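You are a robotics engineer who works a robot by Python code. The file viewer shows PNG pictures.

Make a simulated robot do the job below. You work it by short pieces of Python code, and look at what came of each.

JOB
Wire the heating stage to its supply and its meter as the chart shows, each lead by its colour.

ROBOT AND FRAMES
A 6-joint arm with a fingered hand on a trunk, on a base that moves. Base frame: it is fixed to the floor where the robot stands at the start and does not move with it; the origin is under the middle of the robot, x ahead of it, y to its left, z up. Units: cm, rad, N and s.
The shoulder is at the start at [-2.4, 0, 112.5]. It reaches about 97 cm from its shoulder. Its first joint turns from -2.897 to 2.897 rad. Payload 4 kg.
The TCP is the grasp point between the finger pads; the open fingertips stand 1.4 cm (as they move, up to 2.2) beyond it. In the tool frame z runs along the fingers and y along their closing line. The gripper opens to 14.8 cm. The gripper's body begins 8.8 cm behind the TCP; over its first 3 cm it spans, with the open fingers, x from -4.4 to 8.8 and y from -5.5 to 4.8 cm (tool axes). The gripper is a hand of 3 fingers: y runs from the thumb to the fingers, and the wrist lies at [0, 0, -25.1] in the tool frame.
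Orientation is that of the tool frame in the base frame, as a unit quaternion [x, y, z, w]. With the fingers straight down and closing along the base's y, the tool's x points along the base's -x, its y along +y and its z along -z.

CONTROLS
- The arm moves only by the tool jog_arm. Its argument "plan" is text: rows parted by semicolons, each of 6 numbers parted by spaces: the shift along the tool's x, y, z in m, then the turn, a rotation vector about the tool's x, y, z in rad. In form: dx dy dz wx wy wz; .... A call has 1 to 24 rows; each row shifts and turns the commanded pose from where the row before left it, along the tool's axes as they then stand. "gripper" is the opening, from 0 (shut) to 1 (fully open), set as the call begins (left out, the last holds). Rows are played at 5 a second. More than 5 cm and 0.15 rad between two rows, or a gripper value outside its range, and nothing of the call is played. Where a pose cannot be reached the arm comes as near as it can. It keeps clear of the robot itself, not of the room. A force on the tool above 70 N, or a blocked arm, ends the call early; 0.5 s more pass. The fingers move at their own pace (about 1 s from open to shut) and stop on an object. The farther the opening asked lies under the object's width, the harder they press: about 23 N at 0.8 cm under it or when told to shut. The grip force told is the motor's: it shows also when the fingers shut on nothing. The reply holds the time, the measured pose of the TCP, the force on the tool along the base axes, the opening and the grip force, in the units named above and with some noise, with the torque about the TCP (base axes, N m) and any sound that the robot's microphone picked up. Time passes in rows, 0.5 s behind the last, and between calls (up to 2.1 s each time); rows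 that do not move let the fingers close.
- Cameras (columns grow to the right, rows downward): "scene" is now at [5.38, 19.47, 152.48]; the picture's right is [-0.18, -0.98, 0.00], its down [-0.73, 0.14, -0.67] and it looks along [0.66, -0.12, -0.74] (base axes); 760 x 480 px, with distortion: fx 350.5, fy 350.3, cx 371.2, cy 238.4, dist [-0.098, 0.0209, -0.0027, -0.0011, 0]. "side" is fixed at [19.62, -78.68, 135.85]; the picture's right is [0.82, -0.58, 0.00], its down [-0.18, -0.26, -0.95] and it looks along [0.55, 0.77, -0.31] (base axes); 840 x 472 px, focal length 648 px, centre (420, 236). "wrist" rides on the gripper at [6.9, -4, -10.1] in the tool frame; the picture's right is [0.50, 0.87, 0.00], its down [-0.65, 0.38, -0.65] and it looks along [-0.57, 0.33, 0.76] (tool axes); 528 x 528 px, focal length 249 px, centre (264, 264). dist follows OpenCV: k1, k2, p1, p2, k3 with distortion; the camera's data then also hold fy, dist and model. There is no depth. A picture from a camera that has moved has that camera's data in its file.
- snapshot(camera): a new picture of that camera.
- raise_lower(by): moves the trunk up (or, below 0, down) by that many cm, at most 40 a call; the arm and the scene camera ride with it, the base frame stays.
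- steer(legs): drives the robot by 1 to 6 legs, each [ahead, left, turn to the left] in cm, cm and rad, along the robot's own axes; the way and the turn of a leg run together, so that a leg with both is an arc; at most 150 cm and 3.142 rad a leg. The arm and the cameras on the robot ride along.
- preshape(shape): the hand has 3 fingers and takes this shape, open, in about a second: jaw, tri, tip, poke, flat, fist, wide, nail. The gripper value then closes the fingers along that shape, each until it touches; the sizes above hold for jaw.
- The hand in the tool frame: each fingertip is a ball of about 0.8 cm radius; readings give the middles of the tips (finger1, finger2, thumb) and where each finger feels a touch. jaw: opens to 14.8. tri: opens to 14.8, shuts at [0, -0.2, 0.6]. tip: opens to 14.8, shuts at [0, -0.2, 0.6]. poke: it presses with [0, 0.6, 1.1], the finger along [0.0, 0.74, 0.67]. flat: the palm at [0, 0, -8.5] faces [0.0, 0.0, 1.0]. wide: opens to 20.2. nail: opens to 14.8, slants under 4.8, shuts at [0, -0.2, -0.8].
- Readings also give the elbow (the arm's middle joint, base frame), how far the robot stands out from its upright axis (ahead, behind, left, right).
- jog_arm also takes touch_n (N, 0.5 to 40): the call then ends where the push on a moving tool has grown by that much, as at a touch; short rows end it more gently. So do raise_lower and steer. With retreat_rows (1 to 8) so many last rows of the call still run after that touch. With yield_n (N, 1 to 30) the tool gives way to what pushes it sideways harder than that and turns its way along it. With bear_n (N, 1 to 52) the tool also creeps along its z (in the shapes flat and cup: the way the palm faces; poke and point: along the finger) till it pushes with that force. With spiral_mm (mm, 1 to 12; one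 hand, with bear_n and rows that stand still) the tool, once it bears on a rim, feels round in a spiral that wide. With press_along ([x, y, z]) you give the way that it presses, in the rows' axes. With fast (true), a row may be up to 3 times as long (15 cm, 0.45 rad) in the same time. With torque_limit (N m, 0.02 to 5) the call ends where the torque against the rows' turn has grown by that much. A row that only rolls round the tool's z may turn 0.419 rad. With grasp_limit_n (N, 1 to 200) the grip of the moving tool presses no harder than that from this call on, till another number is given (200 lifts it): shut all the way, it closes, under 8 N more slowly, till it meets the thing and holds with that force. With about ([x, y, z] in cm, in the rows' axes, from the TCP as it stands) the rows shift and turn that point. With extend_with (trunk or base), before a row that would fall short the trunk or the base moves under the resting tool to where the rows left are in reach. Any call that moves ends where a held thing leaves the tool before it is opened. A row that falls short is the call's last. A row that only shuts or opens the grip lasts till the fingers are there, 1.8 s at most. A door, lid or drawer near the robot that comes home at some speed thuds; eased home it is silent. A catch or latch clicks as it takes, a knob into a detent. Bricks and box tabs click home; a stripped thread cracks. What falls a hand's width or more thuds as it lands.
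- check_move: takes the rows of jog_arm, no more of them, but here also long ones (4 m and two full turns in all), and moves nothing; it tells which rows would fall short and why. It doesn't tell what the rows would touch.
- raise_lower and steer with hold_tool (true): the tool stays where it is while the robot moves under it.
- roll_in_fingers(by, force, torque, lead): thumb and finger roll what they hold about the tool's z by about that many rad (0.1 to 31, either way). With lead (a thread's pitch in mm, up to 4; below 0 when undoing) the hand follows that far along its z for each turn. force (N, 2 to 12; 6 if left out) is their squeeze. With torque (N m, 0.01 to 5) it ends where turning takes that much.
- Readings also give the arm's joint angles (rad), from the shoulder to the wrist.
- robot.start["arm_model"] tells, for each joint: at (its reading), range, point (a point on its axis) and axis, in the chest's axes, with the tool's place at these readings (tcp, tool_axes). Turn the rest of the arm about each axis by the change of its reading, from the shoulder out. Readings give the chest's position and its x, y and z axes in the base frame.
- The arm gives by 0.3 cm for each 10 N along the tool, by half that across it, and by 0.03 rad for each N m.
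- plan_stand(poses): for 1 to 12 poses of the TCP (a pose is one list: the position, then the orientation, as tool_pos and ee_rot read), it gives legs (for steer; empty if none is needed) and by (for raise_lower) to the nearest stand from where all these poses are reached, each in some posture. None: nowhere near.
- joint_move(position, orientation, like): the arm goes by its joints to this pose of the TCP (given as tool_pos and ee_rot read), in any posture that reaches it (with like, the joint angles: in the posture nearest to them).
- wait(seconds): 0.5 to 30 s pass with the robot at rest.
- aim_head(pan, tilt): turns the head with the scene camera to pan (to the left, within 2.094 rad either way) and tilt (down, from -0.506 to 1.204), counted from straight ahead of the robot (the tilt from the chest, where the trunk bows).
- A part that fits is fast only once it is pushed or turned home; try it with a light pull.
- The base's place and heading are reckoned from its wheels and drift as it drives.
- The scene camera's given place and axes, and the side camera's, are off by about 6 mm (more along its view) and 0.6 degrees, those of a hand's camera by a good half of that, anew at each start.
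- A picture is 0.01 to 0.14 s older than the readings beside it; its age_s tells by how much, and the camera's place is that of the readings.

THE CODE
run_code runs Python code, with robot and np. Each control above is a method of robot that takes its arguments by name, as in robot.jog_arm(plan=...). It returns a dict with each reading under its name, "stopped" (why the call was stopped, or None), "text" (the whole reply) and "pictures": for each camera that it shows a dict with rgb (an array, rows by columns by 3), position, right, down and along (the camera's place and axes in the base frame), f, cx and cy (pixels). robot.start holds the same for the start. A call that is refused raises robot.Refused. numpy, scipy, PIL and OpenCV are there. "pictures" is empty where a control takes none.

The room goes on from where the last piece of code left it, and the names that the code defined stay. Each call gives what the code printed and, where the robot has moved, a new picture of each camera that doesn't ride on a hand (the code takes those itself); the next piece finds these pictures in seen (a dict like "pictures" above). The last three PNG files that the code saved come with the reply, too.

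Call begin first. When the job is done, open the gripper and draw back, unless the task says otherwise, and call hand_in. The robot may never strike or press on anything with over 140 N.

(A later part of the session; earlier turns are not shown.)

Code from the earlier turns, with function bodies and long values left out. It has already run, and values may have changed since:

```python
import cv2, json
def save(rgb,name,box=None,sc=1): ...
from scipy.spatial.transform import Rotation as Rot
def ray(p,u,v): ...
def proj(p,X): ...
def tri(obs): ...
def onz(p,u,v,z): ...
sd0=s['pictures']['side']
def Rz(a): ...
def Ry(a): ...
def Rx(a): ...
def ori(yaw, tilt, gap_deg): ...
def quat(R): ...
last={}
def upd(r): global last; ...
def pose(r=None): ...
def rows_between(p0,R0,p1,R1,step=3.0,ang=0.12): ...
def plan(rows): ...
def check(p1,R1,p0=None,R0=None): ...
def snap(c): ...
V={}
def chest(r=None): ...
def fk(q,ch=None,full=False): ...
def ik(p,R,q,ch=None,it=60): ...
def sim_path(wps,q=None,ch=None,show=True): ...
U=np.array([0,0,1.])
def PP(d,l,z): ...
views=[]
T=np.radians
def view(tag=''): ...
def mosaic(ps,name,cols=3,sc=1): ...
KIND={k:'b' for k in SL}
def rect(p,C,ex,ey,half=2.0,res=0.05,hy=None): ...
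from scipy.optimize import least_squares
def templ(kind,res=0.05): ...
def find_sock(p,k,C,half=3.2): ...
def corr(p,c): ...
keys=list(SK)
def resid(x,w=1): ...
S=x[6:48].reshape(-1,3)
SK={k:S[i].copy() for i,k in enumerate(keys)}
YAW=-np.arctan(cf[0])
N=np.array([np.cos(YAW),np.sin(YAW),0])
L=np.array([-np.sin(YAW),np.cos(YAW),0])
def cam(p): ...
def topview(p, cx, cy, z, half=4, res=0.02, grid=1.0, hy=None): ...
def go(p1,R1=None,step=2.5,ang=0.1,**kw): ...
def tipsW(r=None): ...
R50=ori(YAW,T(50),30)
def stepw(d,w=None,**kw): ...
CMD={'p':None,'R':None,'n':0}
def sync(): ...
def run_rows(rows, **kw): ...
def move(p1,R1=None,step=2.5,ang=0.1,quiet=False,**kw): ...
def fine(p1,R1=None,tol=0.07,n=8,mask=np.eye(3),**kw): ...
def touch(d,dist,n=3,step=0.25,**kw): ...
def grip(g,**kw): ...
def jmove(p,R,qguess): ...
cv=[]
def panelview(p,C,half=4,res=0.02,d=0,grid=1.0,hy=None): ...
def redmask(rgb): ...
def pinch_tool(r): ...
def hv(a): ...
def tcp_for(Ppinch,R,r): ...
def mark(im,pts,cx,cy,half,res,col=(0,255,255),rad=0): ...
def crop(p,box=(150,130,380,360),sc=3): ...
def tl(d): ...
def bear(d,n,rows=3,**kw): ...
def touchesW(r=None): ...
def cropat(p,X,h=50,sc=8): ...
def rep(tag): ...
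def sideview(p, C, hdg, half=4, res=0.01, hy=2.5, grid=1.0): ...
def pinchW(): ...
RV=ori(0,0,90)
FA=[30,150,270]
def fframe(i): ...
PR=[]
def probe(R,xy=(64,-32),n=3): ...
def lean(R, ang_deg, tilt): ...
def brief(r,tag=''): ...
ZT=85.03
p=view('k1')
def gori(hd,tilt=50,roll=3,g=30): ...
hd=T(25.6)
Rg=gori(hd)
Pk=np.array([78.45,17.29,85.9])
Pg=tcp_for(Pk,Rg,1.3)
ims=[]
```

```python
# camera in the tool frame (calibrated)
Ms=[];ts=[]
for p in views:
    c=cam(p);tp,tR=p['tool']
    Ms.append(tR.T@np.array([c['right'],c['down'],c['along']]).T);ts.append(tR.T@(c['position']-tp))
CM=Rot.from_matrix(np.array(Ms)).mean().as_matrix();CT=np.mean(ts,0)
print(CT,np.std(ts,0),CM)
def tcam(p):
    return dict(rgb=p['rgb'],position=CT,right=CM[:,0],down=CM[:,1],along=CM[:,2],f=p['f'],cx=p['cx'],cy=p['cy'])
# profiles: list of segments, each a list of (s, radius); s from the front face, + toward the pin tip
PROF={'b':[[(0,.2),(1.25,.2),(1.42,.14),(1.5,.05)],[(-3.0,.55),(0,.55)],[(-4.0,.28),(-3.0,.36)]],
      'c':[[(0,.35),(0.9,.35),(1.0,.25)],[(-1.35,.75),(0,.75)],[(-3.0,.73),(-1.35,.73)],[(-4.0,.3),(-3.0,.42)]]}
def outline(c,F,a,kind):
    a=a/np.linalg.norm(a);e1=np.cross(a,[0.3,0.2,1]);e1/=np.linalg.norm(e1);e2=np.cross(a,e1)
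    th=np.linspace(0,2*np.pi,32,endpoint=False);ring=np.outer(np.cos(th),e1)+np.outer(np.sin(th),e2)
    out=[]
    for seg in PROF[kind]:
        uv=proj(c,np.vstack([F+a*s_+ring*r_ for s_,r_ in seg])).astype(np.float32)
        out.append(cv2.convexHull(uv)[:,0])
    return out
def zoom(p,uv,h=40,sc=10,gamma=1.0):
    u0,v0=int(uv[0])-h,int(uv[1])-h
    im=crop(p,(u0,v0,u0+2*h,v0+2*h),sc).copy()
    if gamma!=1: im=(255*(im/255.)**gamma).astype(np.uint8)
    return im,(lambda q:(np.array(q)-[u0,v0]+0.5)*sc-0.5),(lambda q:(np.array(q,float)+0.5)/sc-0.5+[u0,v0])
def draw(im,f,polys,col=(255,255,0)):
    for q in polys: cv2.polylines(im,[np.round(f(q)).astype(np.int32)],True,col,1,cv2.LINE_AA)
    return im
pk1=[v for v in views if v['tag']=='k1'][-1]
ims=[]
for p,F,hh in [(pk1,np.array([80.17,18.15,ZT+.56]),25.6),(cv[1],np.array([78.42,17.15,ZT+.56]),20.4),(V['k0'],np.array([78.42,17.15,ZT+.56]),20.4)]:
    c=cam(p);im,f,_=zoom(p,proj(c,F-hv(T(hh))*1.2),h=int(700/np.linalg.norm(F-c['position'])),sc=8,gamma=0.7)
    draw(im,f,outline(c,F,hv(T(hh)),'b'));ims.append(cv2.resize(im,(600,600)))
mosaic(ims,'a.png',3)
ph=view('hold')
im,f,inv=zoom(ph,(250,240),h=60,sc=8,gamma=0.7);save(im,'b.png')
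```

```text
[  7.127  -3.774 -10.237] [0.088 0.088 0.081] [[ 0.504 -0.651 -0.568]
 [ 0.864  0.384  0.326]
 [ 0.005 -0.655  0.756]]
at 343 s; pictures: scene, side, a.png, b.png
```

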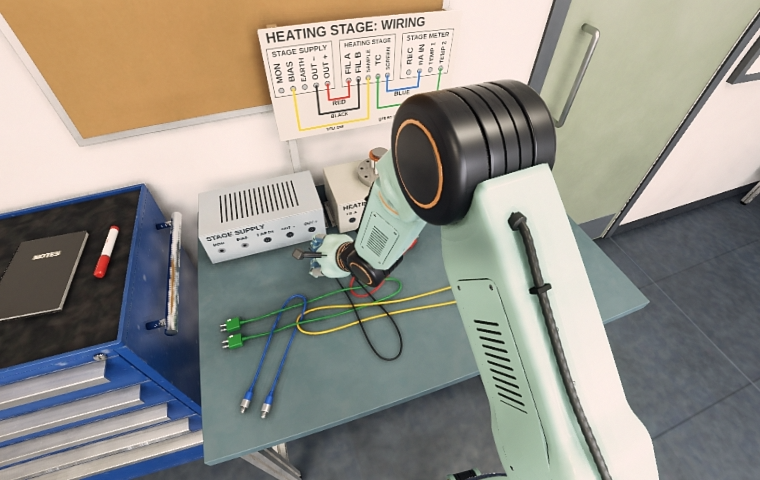

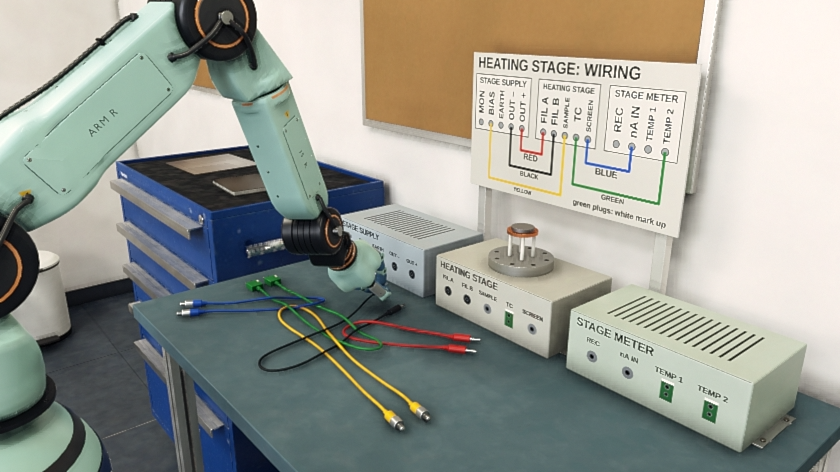

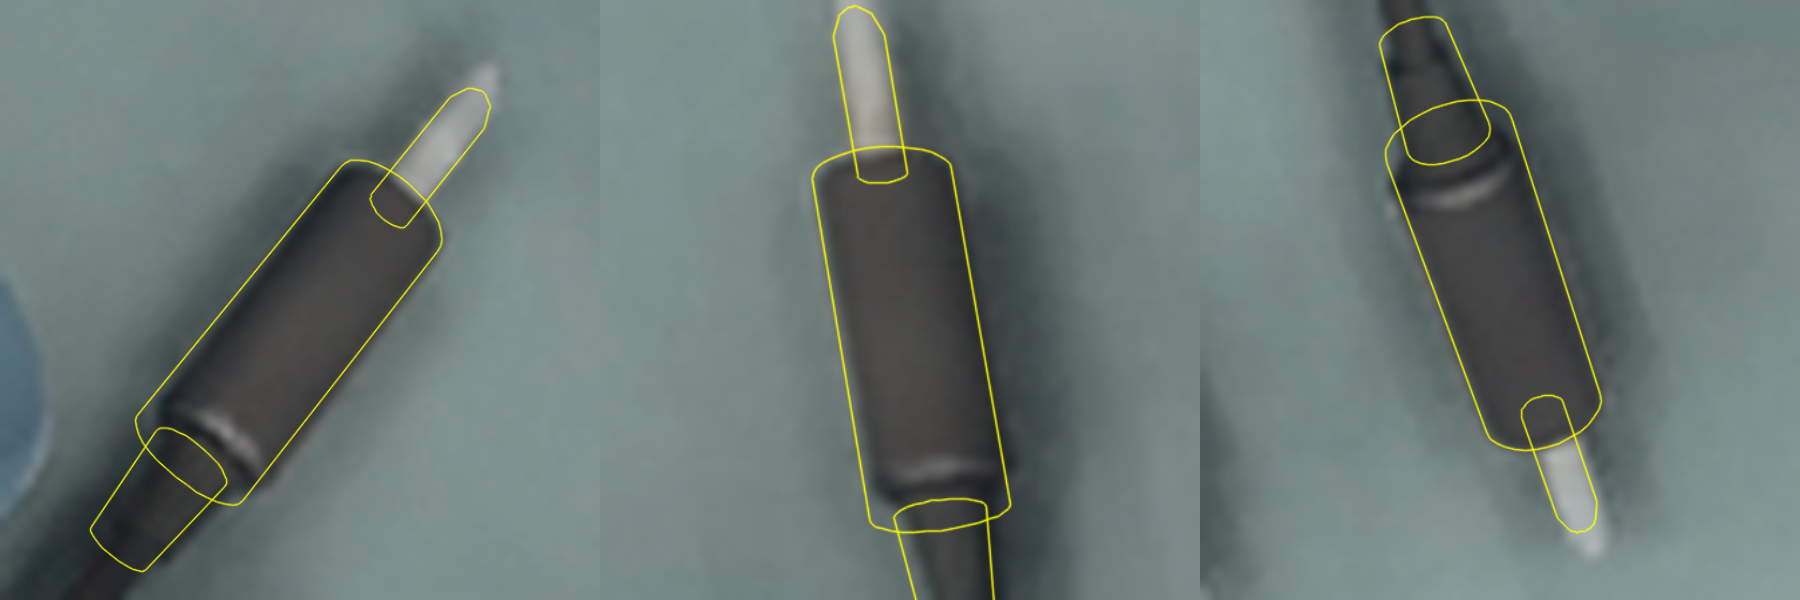

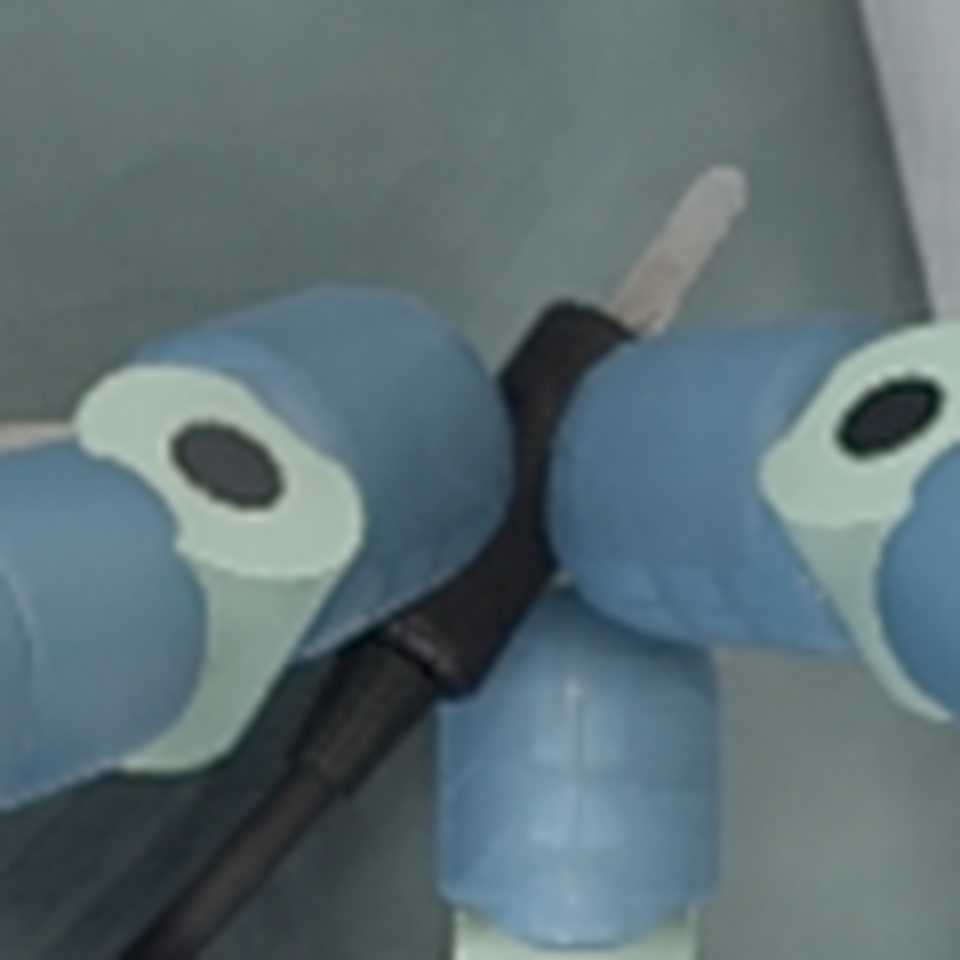

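```python
PROF['b']=[[(0,.2),(1.45,.2),(1.62,.14),(1.7,.05)],[(-2.8,.54),(0,.54)],[(-3.8,.27),(-2.8,.37)]]
PINL={'b':1.7,'c':1.0};BODL={'b':2.8,'c':3.0}
def fit_hold(p,kind,pts,pinch,a0,sig_lat=0.05,sig_dir=0.15):
    # pts: list of (s, uv); pinch: tool-frame midpoint between the two contacts
    c=tcam(p);lat=np.array([-0.5,0.866,0]);up=np.cross(a0,lat);up/=np.linalg.norm(up)
    def mk(x):
        a=a0+lat*x[3]+up*x[4];a/=np.linalg.norm(a);return x[:3],a
    def res(x):
        F,a=mk(x);e=[(proj(c,F+a*s_)-uv)/0.5 for s_,uv in pts]
        d=pinch-F;d=d-a*(d@a)
        return np.r_[np.ravel(e),(d@lat)/sig_lat,(d@up)/0.15,x[3]/sig_dir,x[4]/0.4]
    so_=least_squares(res,np.r_[pinch+a0*2,0,0]);F,a=mk(so_.x)
    print('fit F',F,'a',a,'yaw/pitch dev deg',np.degrees(so_.x[3:]),'pinch s %.2f'%((pinch-F)@a),'res',so_.fun.round(1))
    return F,a
a0=Rg.T@hv(hd)
pin_=np.array([-0.72,-0.38,0.70])
F,a=fit_hold(ph,'b',[(1.55,inv((722,190))),(0.25,inv((637,320))),(-3.8,inv((320,772))),(-2.8,inv((412,660)))],pin_,a0)
draw(im,f,outline(tcam(ph),F,a,'b'));save(im,'a.png')
def align_R(a,Rref):
    # smallest turn of Rref that lays the plug axis along N
    w=np.cross(Rref@a,N);s_=np.linalg.norm(w)
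    return Rot.from_rotvec(w/s_*np.arcsin(s_)).as_matrix()@Rref
Ri=align_R(a,gori(YAW))
tip=F+a*1.7
def tcp_at(k,d,tip,Ri): return SK[k]-N*d-Ri@tip
Pi=tcp_at('OUT-',2,tip,Ri);print(Pi,sim_path([(Pi,Ri)]))
move(CMD['p']+U*1.2,step=0.6)
move(Pi,Ri,step=1.0,ang=0.06);rep('front')
def loc(p,k):
    f_=find_sock(cam(p),k,SK[k],half=2.2)
    return None if f_ is None else (f_[2]-SK[k],f_[1])
for i in range(7):
    d=[0,0,0] if i==0 else np.array([0,0.01,0])*(-1)**i
    if i: stepw(d)
    p=view();c=cam(p);tp,tR=p['tool']
    e,sc_=loc(p,'OUT-')
    print('tool',tp,'cam-implied tool',c['position']-tR@CT,'sock err',e,'%.2f'%sc_,'px',proj(c,SK['OUT-']+e))
save(p['rgb'],'b.png',None,2)
```

```text
fit F [0.583 0.151 2.209] a [0.608 0.238 0.757] yaw/pitch dev deg [-5.637 -0.481] pinch s -2.06 res [ 0.5  0.2 -0.4  0.1  1.1  0.8 -1.4 -1.2 -0.2  0.5 -0.7 -0. ]
  -> [80.43  22.712 90.081] q [-0.463  0.697  1.849  0.845 -0.503  0.588] min|j6| 0.48 margin 0.56 jump 0.17 e 0.0000
[80.43  22.712 90.081] (True, array([-0.463,  0.697,  0.   ,  1.849,  0.845, -0.503,  0.588]))
err 0.09/0.002 p [78.58, 17.17, 90.1] F [0.0, 0.3, 0.0] op 1.14 ff 3.0  {'touch': [None, [-1.04, 0.19, 0.75], [-0.41, -0.83, 0.74]]}
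err 0.15/0.009 p [80.51, 22.6, 90.14] F [-0.6, 0.2, 0.4] op 1.14 ff 3.2  {'touch': [None, [-1.08, 0.23, 0.72], [-0.36, -0.82, 0.7]]}
front z 90.14 op 1.14 ff 3.0 F [0.21, 0.01, -0.2] 
    tips [[0.69, 0.47, 0.37], [-1.16, 0.76, 0.6], [-0.07, -1.28, 0.48]] 
    touch [None, [-0.99, 0.25, 0.71], [-0.39, -0.77, 0.71]] 
    W [None, [80.55, 21.94, 89.08], [80.58, 23.12, 89.16]] tipz [90.526 89.205 89.359]
tool [80.5  22.59 90.15] cam-implied tool [80.449 22.703 90.16 ] sock err [ 0.003 -0.047  0.022] 0.96 px [296.408 179.348]
tool [80.5  22.59 90.14] cam-implied tool [80.449 22.703 90.16 ] sock err [ 0.004 -0.047  0.022] 0.96 px [296.42  179.358]
tool [80.53 22.73 90.11] cam-implied tool [80.4   22.823 90.11 ] sock err [ 0.004 -0.054 -0.117] 0.97 px [297.067 180.927]
tool [80.45 22.86 90.19] cam-implied tool [80.519 22.843 90.105] sock err [-0.004  0.059  0.1  ] 0.96 px [297.974 180.291]
tool [80.45 22.86 90.19] cam-implied tool [80.519 22.843 90.105] sock err [-0.004  0.06   0.103] 0.96 px [297.994 180.275]
tool [80.49 22.81 90.11] cam-implied tool [80.313 22.775 89.974] sock err [ 0.007 -0.09  -0.179] 0.96 px [298.794 178.418]
tool [80.49 22.81 90.11] cam-implied tool [80.313 22.775 89.984] sock err [ 0.007 -0.088 -0.174] 0.96 px [298.714 178.396]
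at 352 s; pictures: scene, side, a.png, b.png
```

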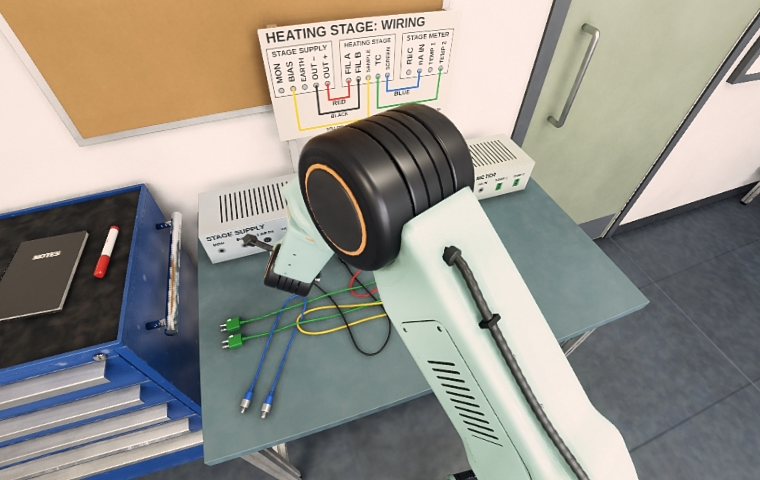

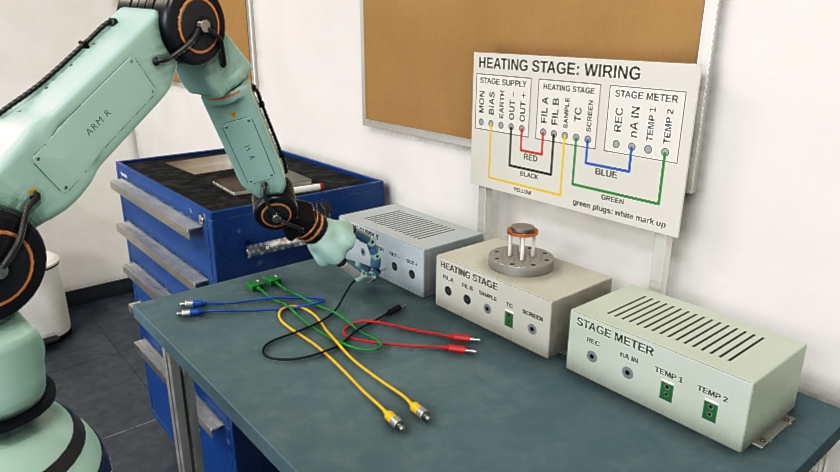

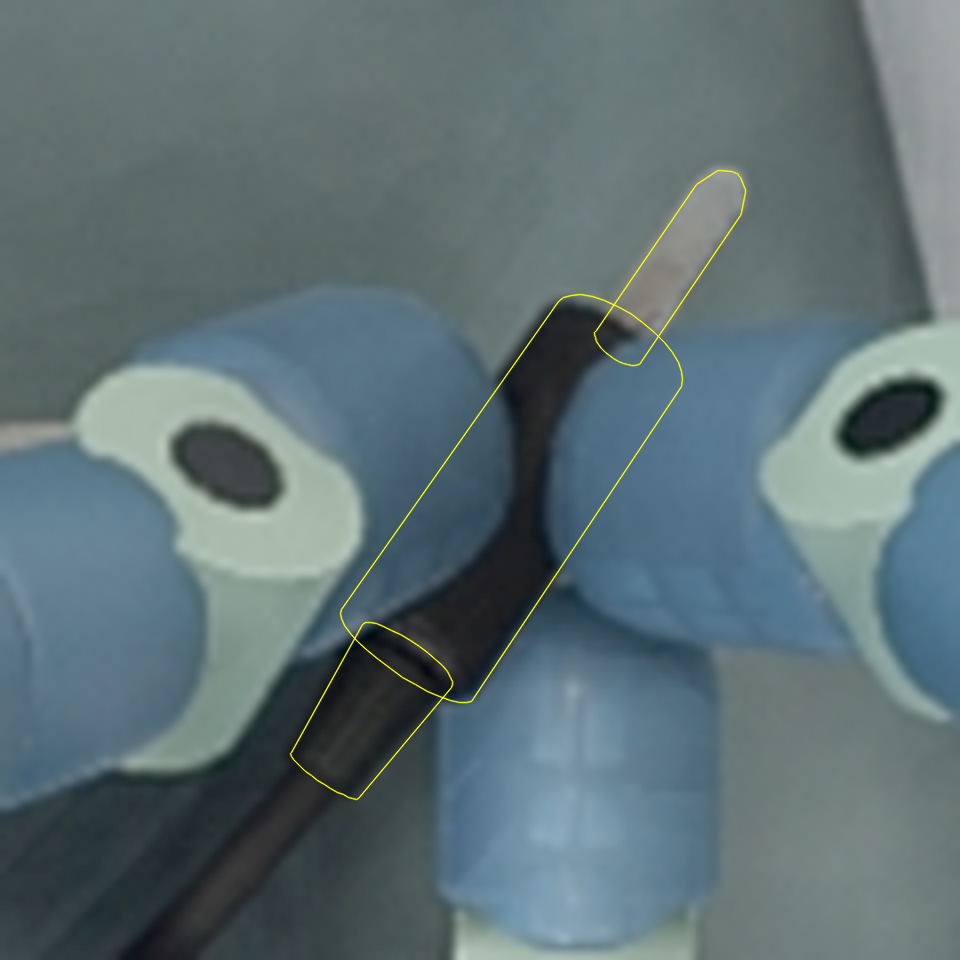

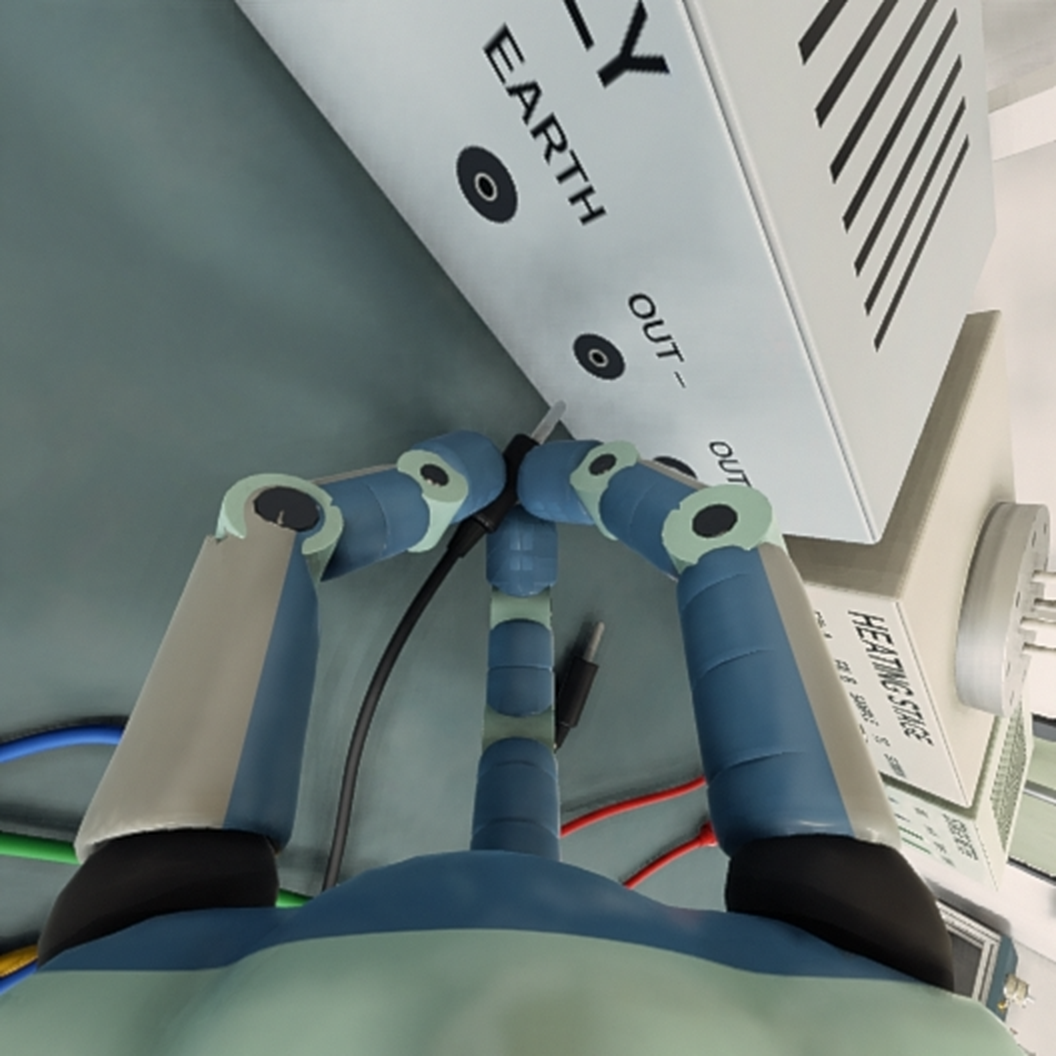

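```python
def refine(p,ks,Rt=None):
    # camera place from the sockets in view; returns corrected camera and TCP
    c=cam(p);tp,tR=p['tool']
    M=np.array([c['right'],c['down'],c['along']]).T
    pos0=0.5*(c['position']+tp+tR@CT)
    c=dict(c);c['position']=pos0
    ob=[]
    for k in ks:
        C=SK[k]-(U*0.2 if KIND[k]=='t' else 0)
        f_=find_sock(c,k,C,half=2.3)
        if f_ and f_[1]>0.85 and np.linalg.norm(f_[2]-C)<0.5: ob.append((C,f_[0],k))
    def mk(x):
        q=dict(c);q['position']=pos0+x[:3];q['right'],q['down'],q['along']=(Rot.from_rotvec(x[3:]).as_matrix()@M).T;return q
    def res(x):
        q=mk(x);return np.r_[np.ravel([(proj(q,C)-uv)/0.3 for C,uv,_ in ob]),x[:3]/0.07,x[3:]/0.002]
    x=least_squares(res,np.zeros(6)).x;q=mk(x)
    Rt=np.array([q['right'],q['down'],q['along']]).T@CM.T
    return q,q['position']-Rt@CT,Rt,[o[2] for o in ob]
def neigh(k):
    i=keys.index(k);return keys[max(0,i-2):i+3]
def state(k,tipT):
    p=view('ins');q,tp,Rt,used=refine(p,neigh(k))
    e=tp+Rt@tipT-SK[k]
    dlu=np.array([-e@N,e@L,e[2]])
    print('tip d,l,u',dlu,'socks',used,'F',last.get('mean force'),'ff',last['finger_force'],'touch',last.get('touch'))
    return p,q,dlu
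def shot(p,q,k,F,a,kind='b',h=45,sc=7,ov=True):
    im,f,inv=zoom(p,proj(tcam(p),F-a*0.5),h=h,sc=sc,gamma=0.75)
    if ov:
        draw(im,f,outline(tcam(p),F,a,kind))
        c_=f(proj(q,SK[k]));cv2.drawMarker(im,(int(c_[0]),int(c_[1])),(255,0,0),cv2.MARKER_CROSS,10,1)
    return im,inv
def nudge(dlu,want,**kw):
    d=np.array(want)-dlu
    v=-N*d[0]+L*d[1]+U*d[2]
    R=CMD['R'];rows=rows_between(CMD['p'],R,CMD['p']+v,R,0.3)
    return run_rows(rows,**kw)
ims=[]
p,q,dlu=state('OUT-',tip);ims.append(shot(p,q,'OUT-',F,a)[0])
for want in (0.8,0.35):
    nudge(dlu,[want,0,0]);p,q,dlu=state('OUT-',tip);ims.append(shot(p,q,'OUT-',F,a)[0])
sd=snap('side');ims.append(cv2.resize(cropat(sd,SK['OUT-']-N*2,30,10),ims[0].shape[:2]))
mosaic(ims,'a.png',2)
```

```text
tip d,l,u [ 2.051  0.067 -0.037] socks ['EARTH', 'OUT-'] F [-0.26, 0.05, 0.0] ff 2.9 touch [None, [-1.03, 0.12, 0.75], [-0.41, -0.91, 0.67]]
tip d,l,u [ 0.775  0.009 -0.019] socks ['EARTH', 'OUT-'] F [0.24, -0.58, -0.25] ff 2.9 touch [None, [-0.94, 0.1, 0.8], [-0.47, -0.87, 0.68]]
tip d,l,u [ 0.334 -0.056 -0.029] socks ['EARTH', 'OUT-'] F [-0.21, 0.03, -0.31] ff 3.2 touch [None, [-0.98, 0.08, 0.65], [-0.35, -0.95, 0.74]]
at 356 s; pictures: scene, side, a.png
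```

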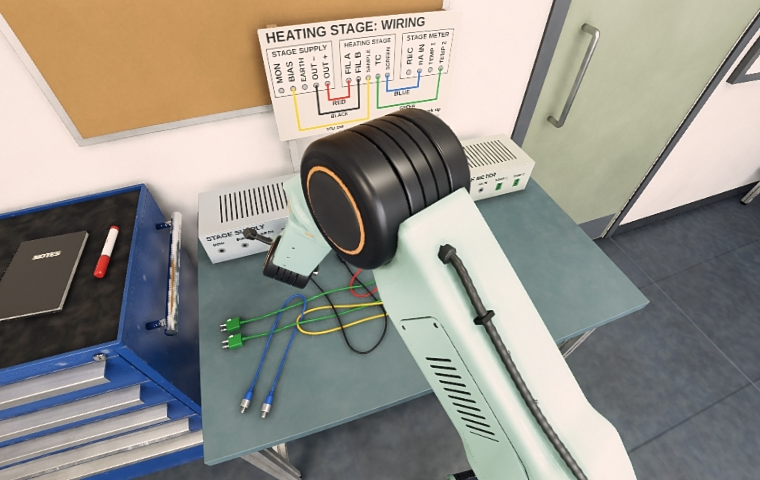

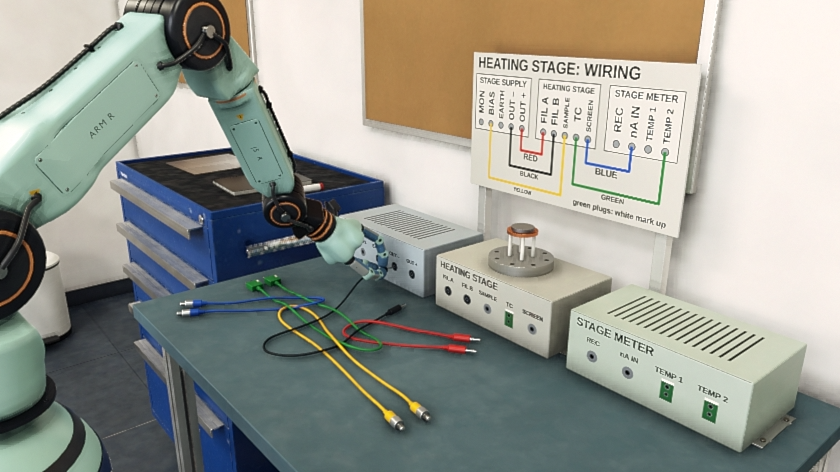

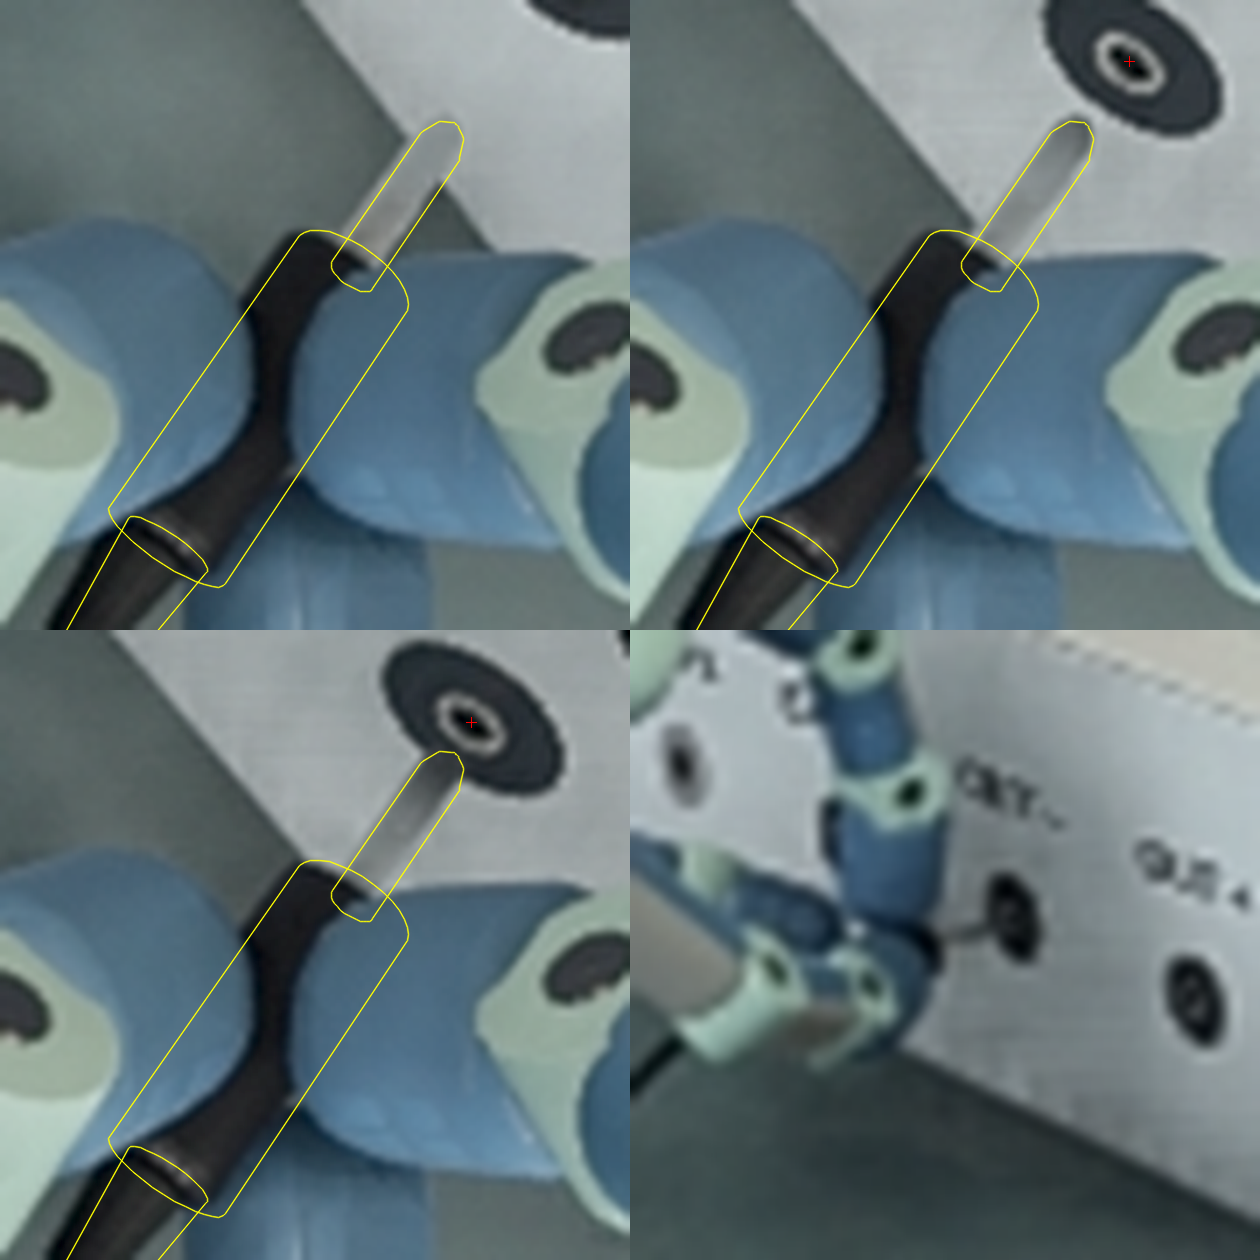

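```python
def side_avg(n=4):
    ps=[snap('side') for _ in range(n)];p=dict(ps[0]);p['rgb']=np.mean([q['rgb'] for q in ps],0).astype(np.uint8);return p
SOFF={k:find_sock(sd0,k,S[keys.index(k)])[0]-proj(sd0,S[keys.index(k)]) for k in keys}
SOFF['T2']=SOFF['T1']=SOFF['nA']+np.array([-0.05,0.1]);SOFF['TC']=(SOFF['SAMPLE']+SOFF['SCREEN'])/2
def sidecam(p,k):
    c=dict(p);c['cx']=p['cx']+SOFF[k][0];c['cy']=p['cy']+SOFF[k][1];return c
def sideshot(k,q,F,a,kind='b',h=20,sc=16,ov=True):
    sd=sidecam(side_avg(),k)
    Rt=np.array([q['right'],q['down'],q['along']]).T@CM.T;tp=q['position']-Rt@CT
    im,f,inv=zoom(sd,proj(sd,SK[k]-N*1.5),h,sc,0.8);raw=im.copy()
    draw(im,f,outline(sd,tp+Rt@F,Rt@a,kind))
    c_=f(proj(sd,SK[k]));cv2.drawMarker(im,(int(c_[0]),int(c_[1])),(255,0,0),cv2.MARKER_CROSS,10,1)
    return raw,im
raw,im=sideshot('OUT-',q,F,a);mosaic([raw,im],'a.png',2)
```

```text
at 356 s; pictures: a.png
```

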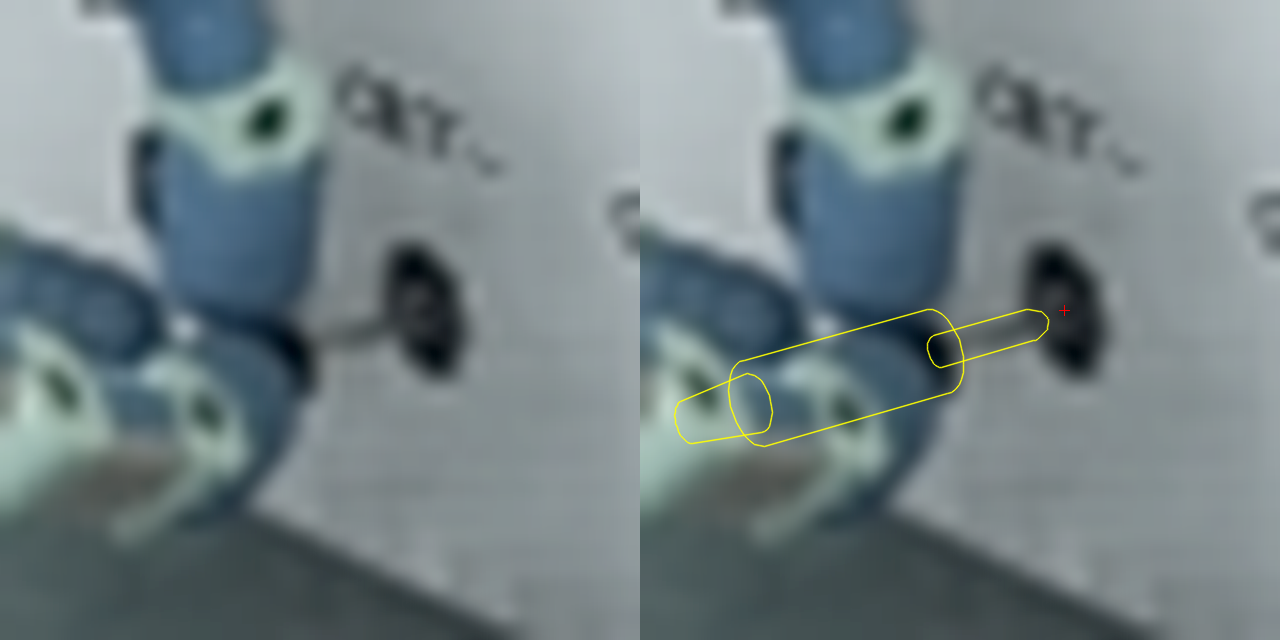

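```python
ims=[]
for want in (0.08,-0.15,-0.45):
    nudge(dlu,[want,0,0.03]);p,q,dlu=state('OUT-',tip);ims.append(shot(p,q,'OUT-',F,a)[0])
    if np.linalg.norm(last['mean force'])>1.5: break
raw,im=sideshot('OUT-',q,F,a);ims.append(cv2.resize(im,ims[0].shape[:2]))
mosaic(ims,'a.png',2)
```

```text
tip d,l,u [ 0.118 -0.023  0.071] socks ['EARTH', 'OUT-'] F [-0.35, 0.06, -0.2] ff 3.4 touch [None, [-1.02, 0.13, 0.66], [-0.36, -0.91, 0.74]]
tip d,l,u [-0.086  0.015  0.083] socks ['EARTH', 'OUT-'] F [-0.05, -0.42, -0.08] ff 2.8 touch [None, [-1.05, 0.11, 0.78], [-0.44, -0.8, 0.73]]
tip d,l,u [-0.463  0.067  0.051] socks ['EARTH', 'OUT-'] F [-1.8, 0.13, -0.23] ff 2.6 touch [None, [-0.91, 0.11, 0.71], [-0.46, -0.79, 0.72]]
at 359 s; pictures: scene, side, a.png
```

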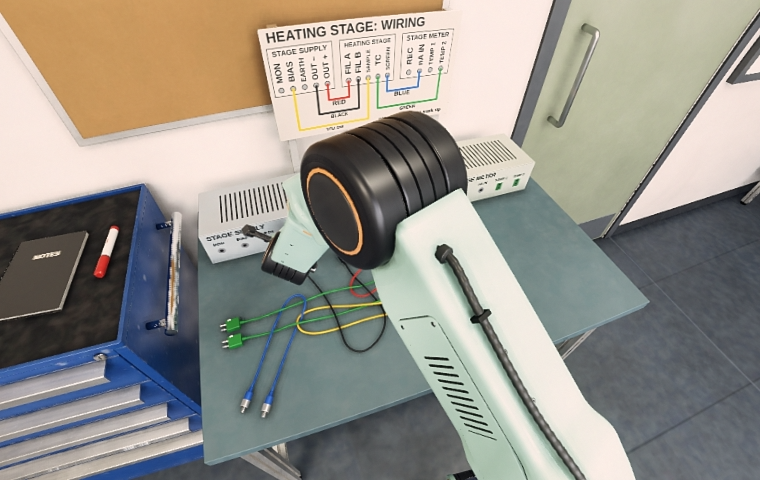

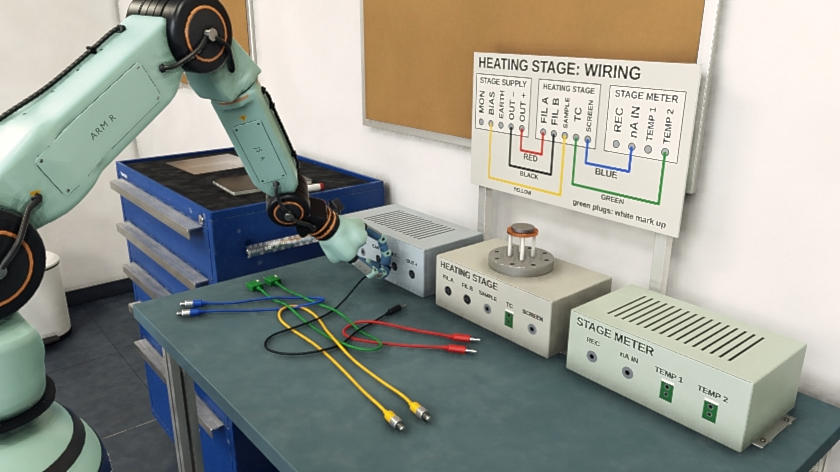

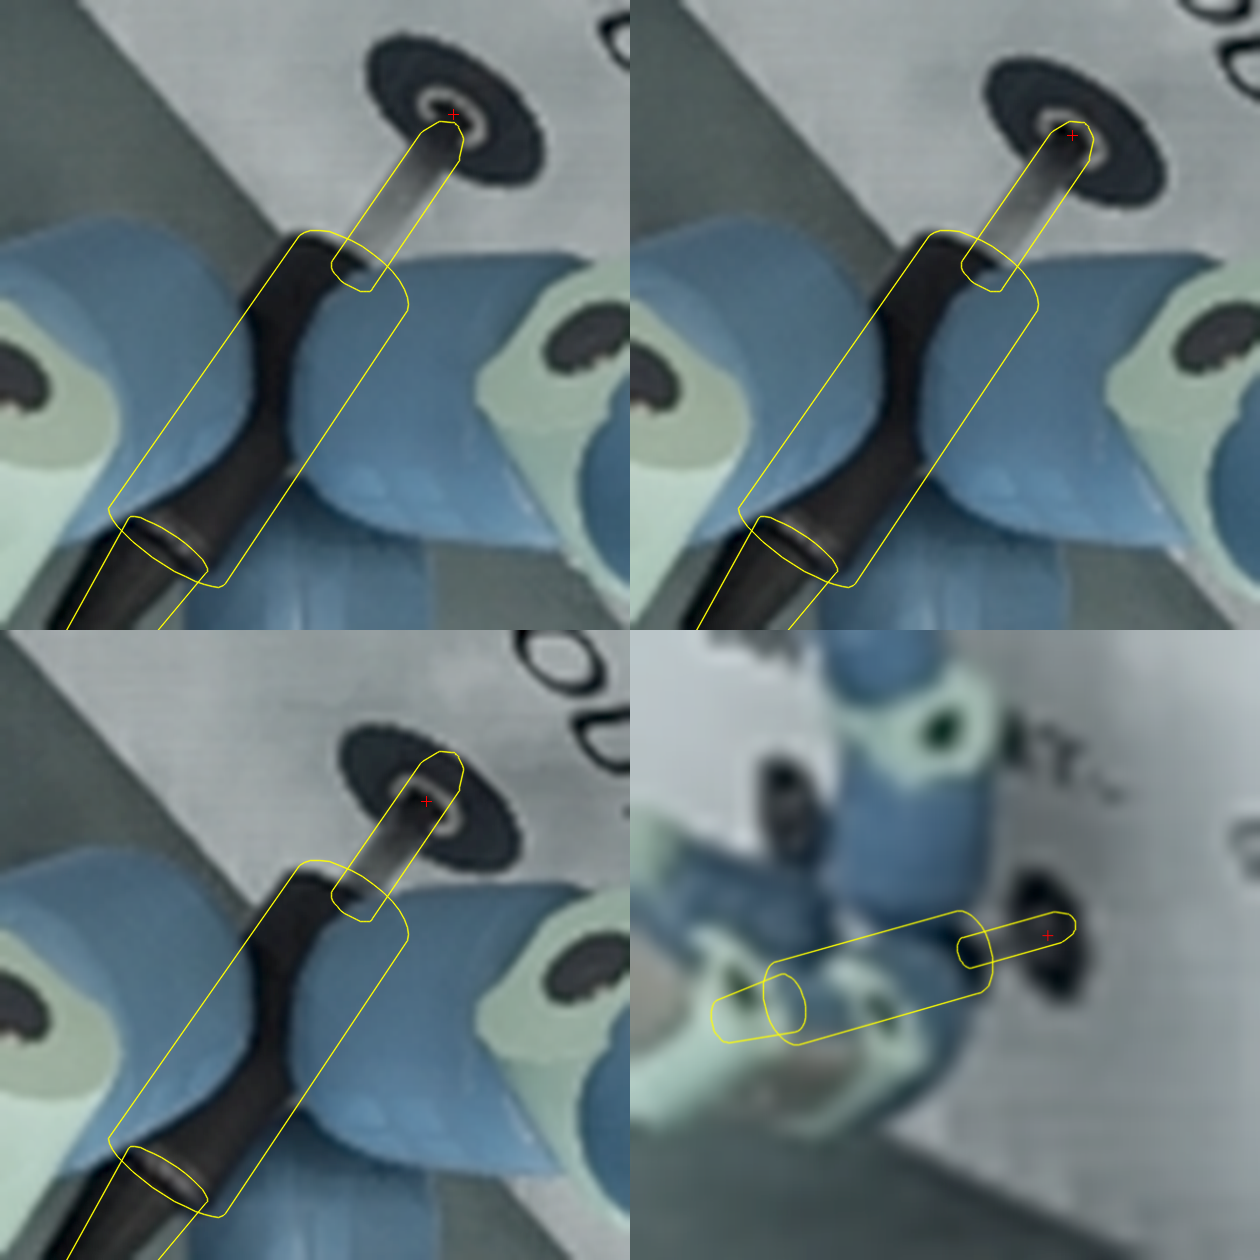

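```python
ims=[]
for want in (-0.8,-1.1,-1.4):
    nudge(dlu,[want,0,0.0]);p,q,dlu=state('OUT-',tip);ims.append(shot(p,q,'OUT-',F,a)[0])
    if np.linalg.norm(last['mean force'])>5: break
raw,im=sideshot('OUT-',q,F,a);ims.append(cv2.resize(raw,ims[0].shape[:2]))
mosaic(ims,'a.png',2)
```

```text
tip d,l,u [-0.695 -0.07  -0.036] socks ['EARTH', 'OUT-'] F [-3.43, 0.79, 0.7] ff 4.8 touch [None, [-0.8, 0.15, 0.59], [-0.28, -0.78, 0.7]]
tip d,l,u [-1.198 -0.009  0.101] socks ['EARTH'] F [-3.05, -0.66, 1.34] ff 4.9 touch [None, [-0.81, 0.19, 1.01], [-0.3, -0.66, 0.79]]
tip d,l,u [-1.322 -0.014 -0.049] socks ['EARTH'] F [-3.7, -0.56, 2.5] ff 5.7 touch [None, [-0.76, 0.22, 1.06], [-0.28, -0.64, 0.76]]
at 362 s; pictures: scene, side, a.png
```

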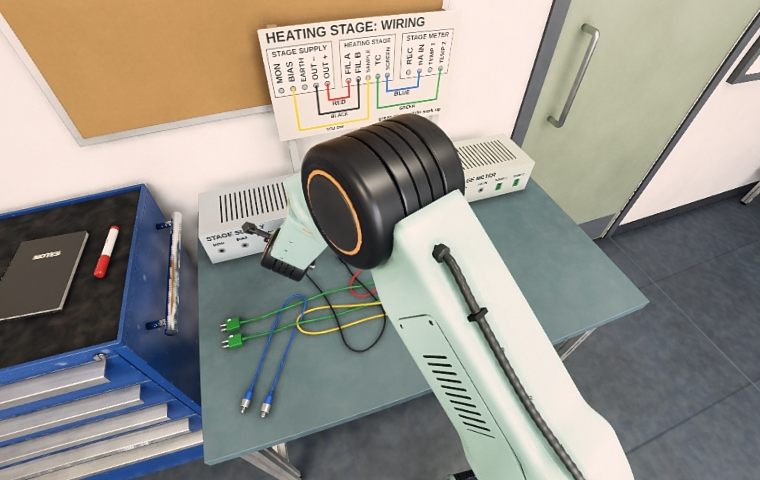

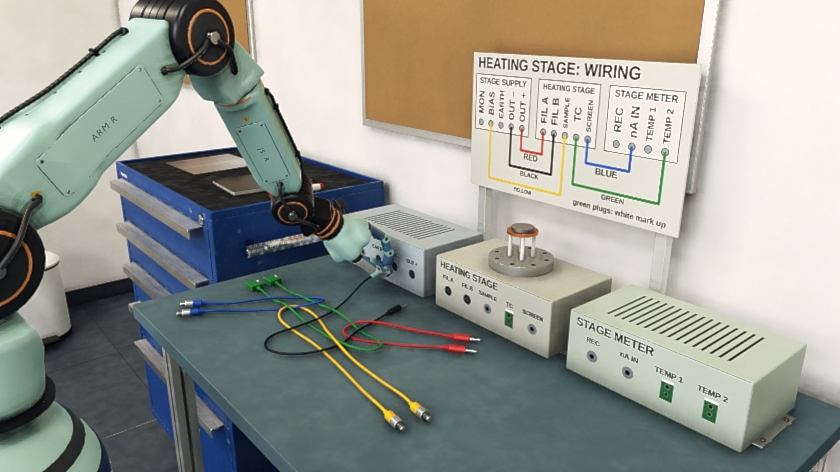

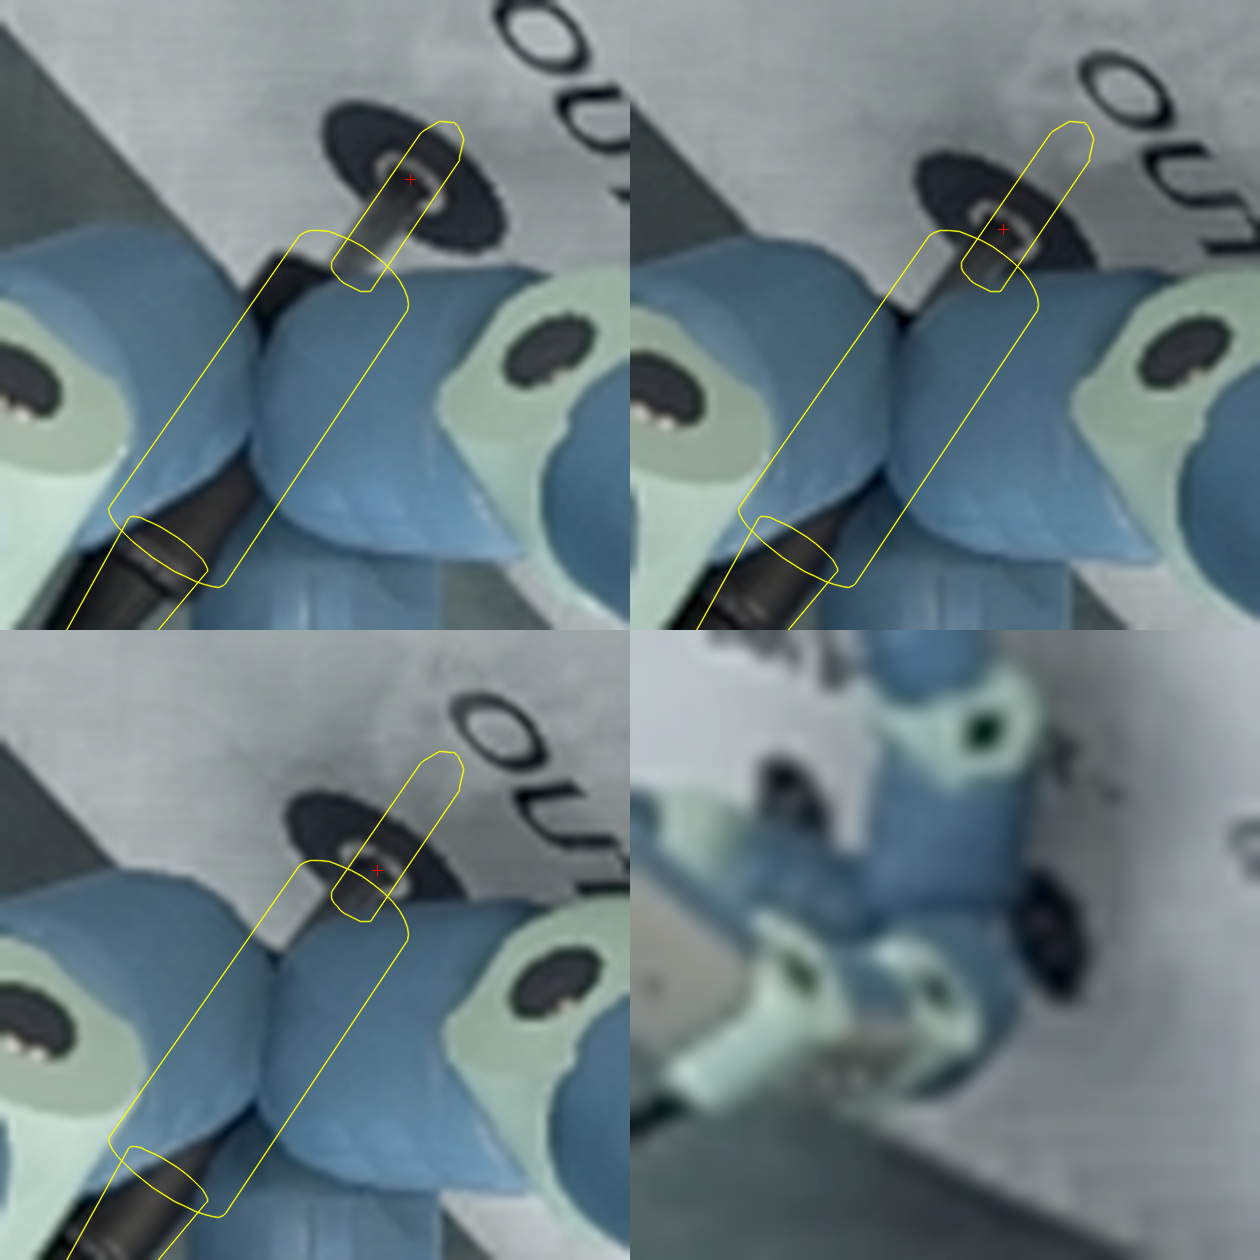

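```python
ims=[]
nudge(dlu,[dlu[0]+0.15,0,0.05])
grip(0.2,grasp_limit_n=200)
p,q,dlu=state('OUT-',tip);im,inv=shot(p,q,'OUT-',F,a,h=55,sc=7,ov=False);ims.append(im)
raw,im=sideshot('OUT-',q,F,a,h=24);ims.append(cv2.resize(raw,ims[0].shape[:2]))
mosaic(ims,'a.png',2)
```

```text
grip p [83.62, 23.06, 90.08] F [-2.6, -0.8, -0.8] op 3.13 ff 0.1  {'mean force': [-1.08, -0.64, 0.31], 'touch': [[3.75, 2.14, -0.32], None, None]}
   tips [[1.79, 1.18, 0.47], [-2.04, 1.02, 0.62], [0.02, -2.32, 0.5]]
tip d,l,u [-1.206  0.156 -0.053] socks ['EARTH', 'OUT+'] F [-2.85, -0.39, -0.84] ff 0.1 touch [[3.79, 2.11, -0.33], None, None]
at 365 s; pictures: scene, side, a.png
```

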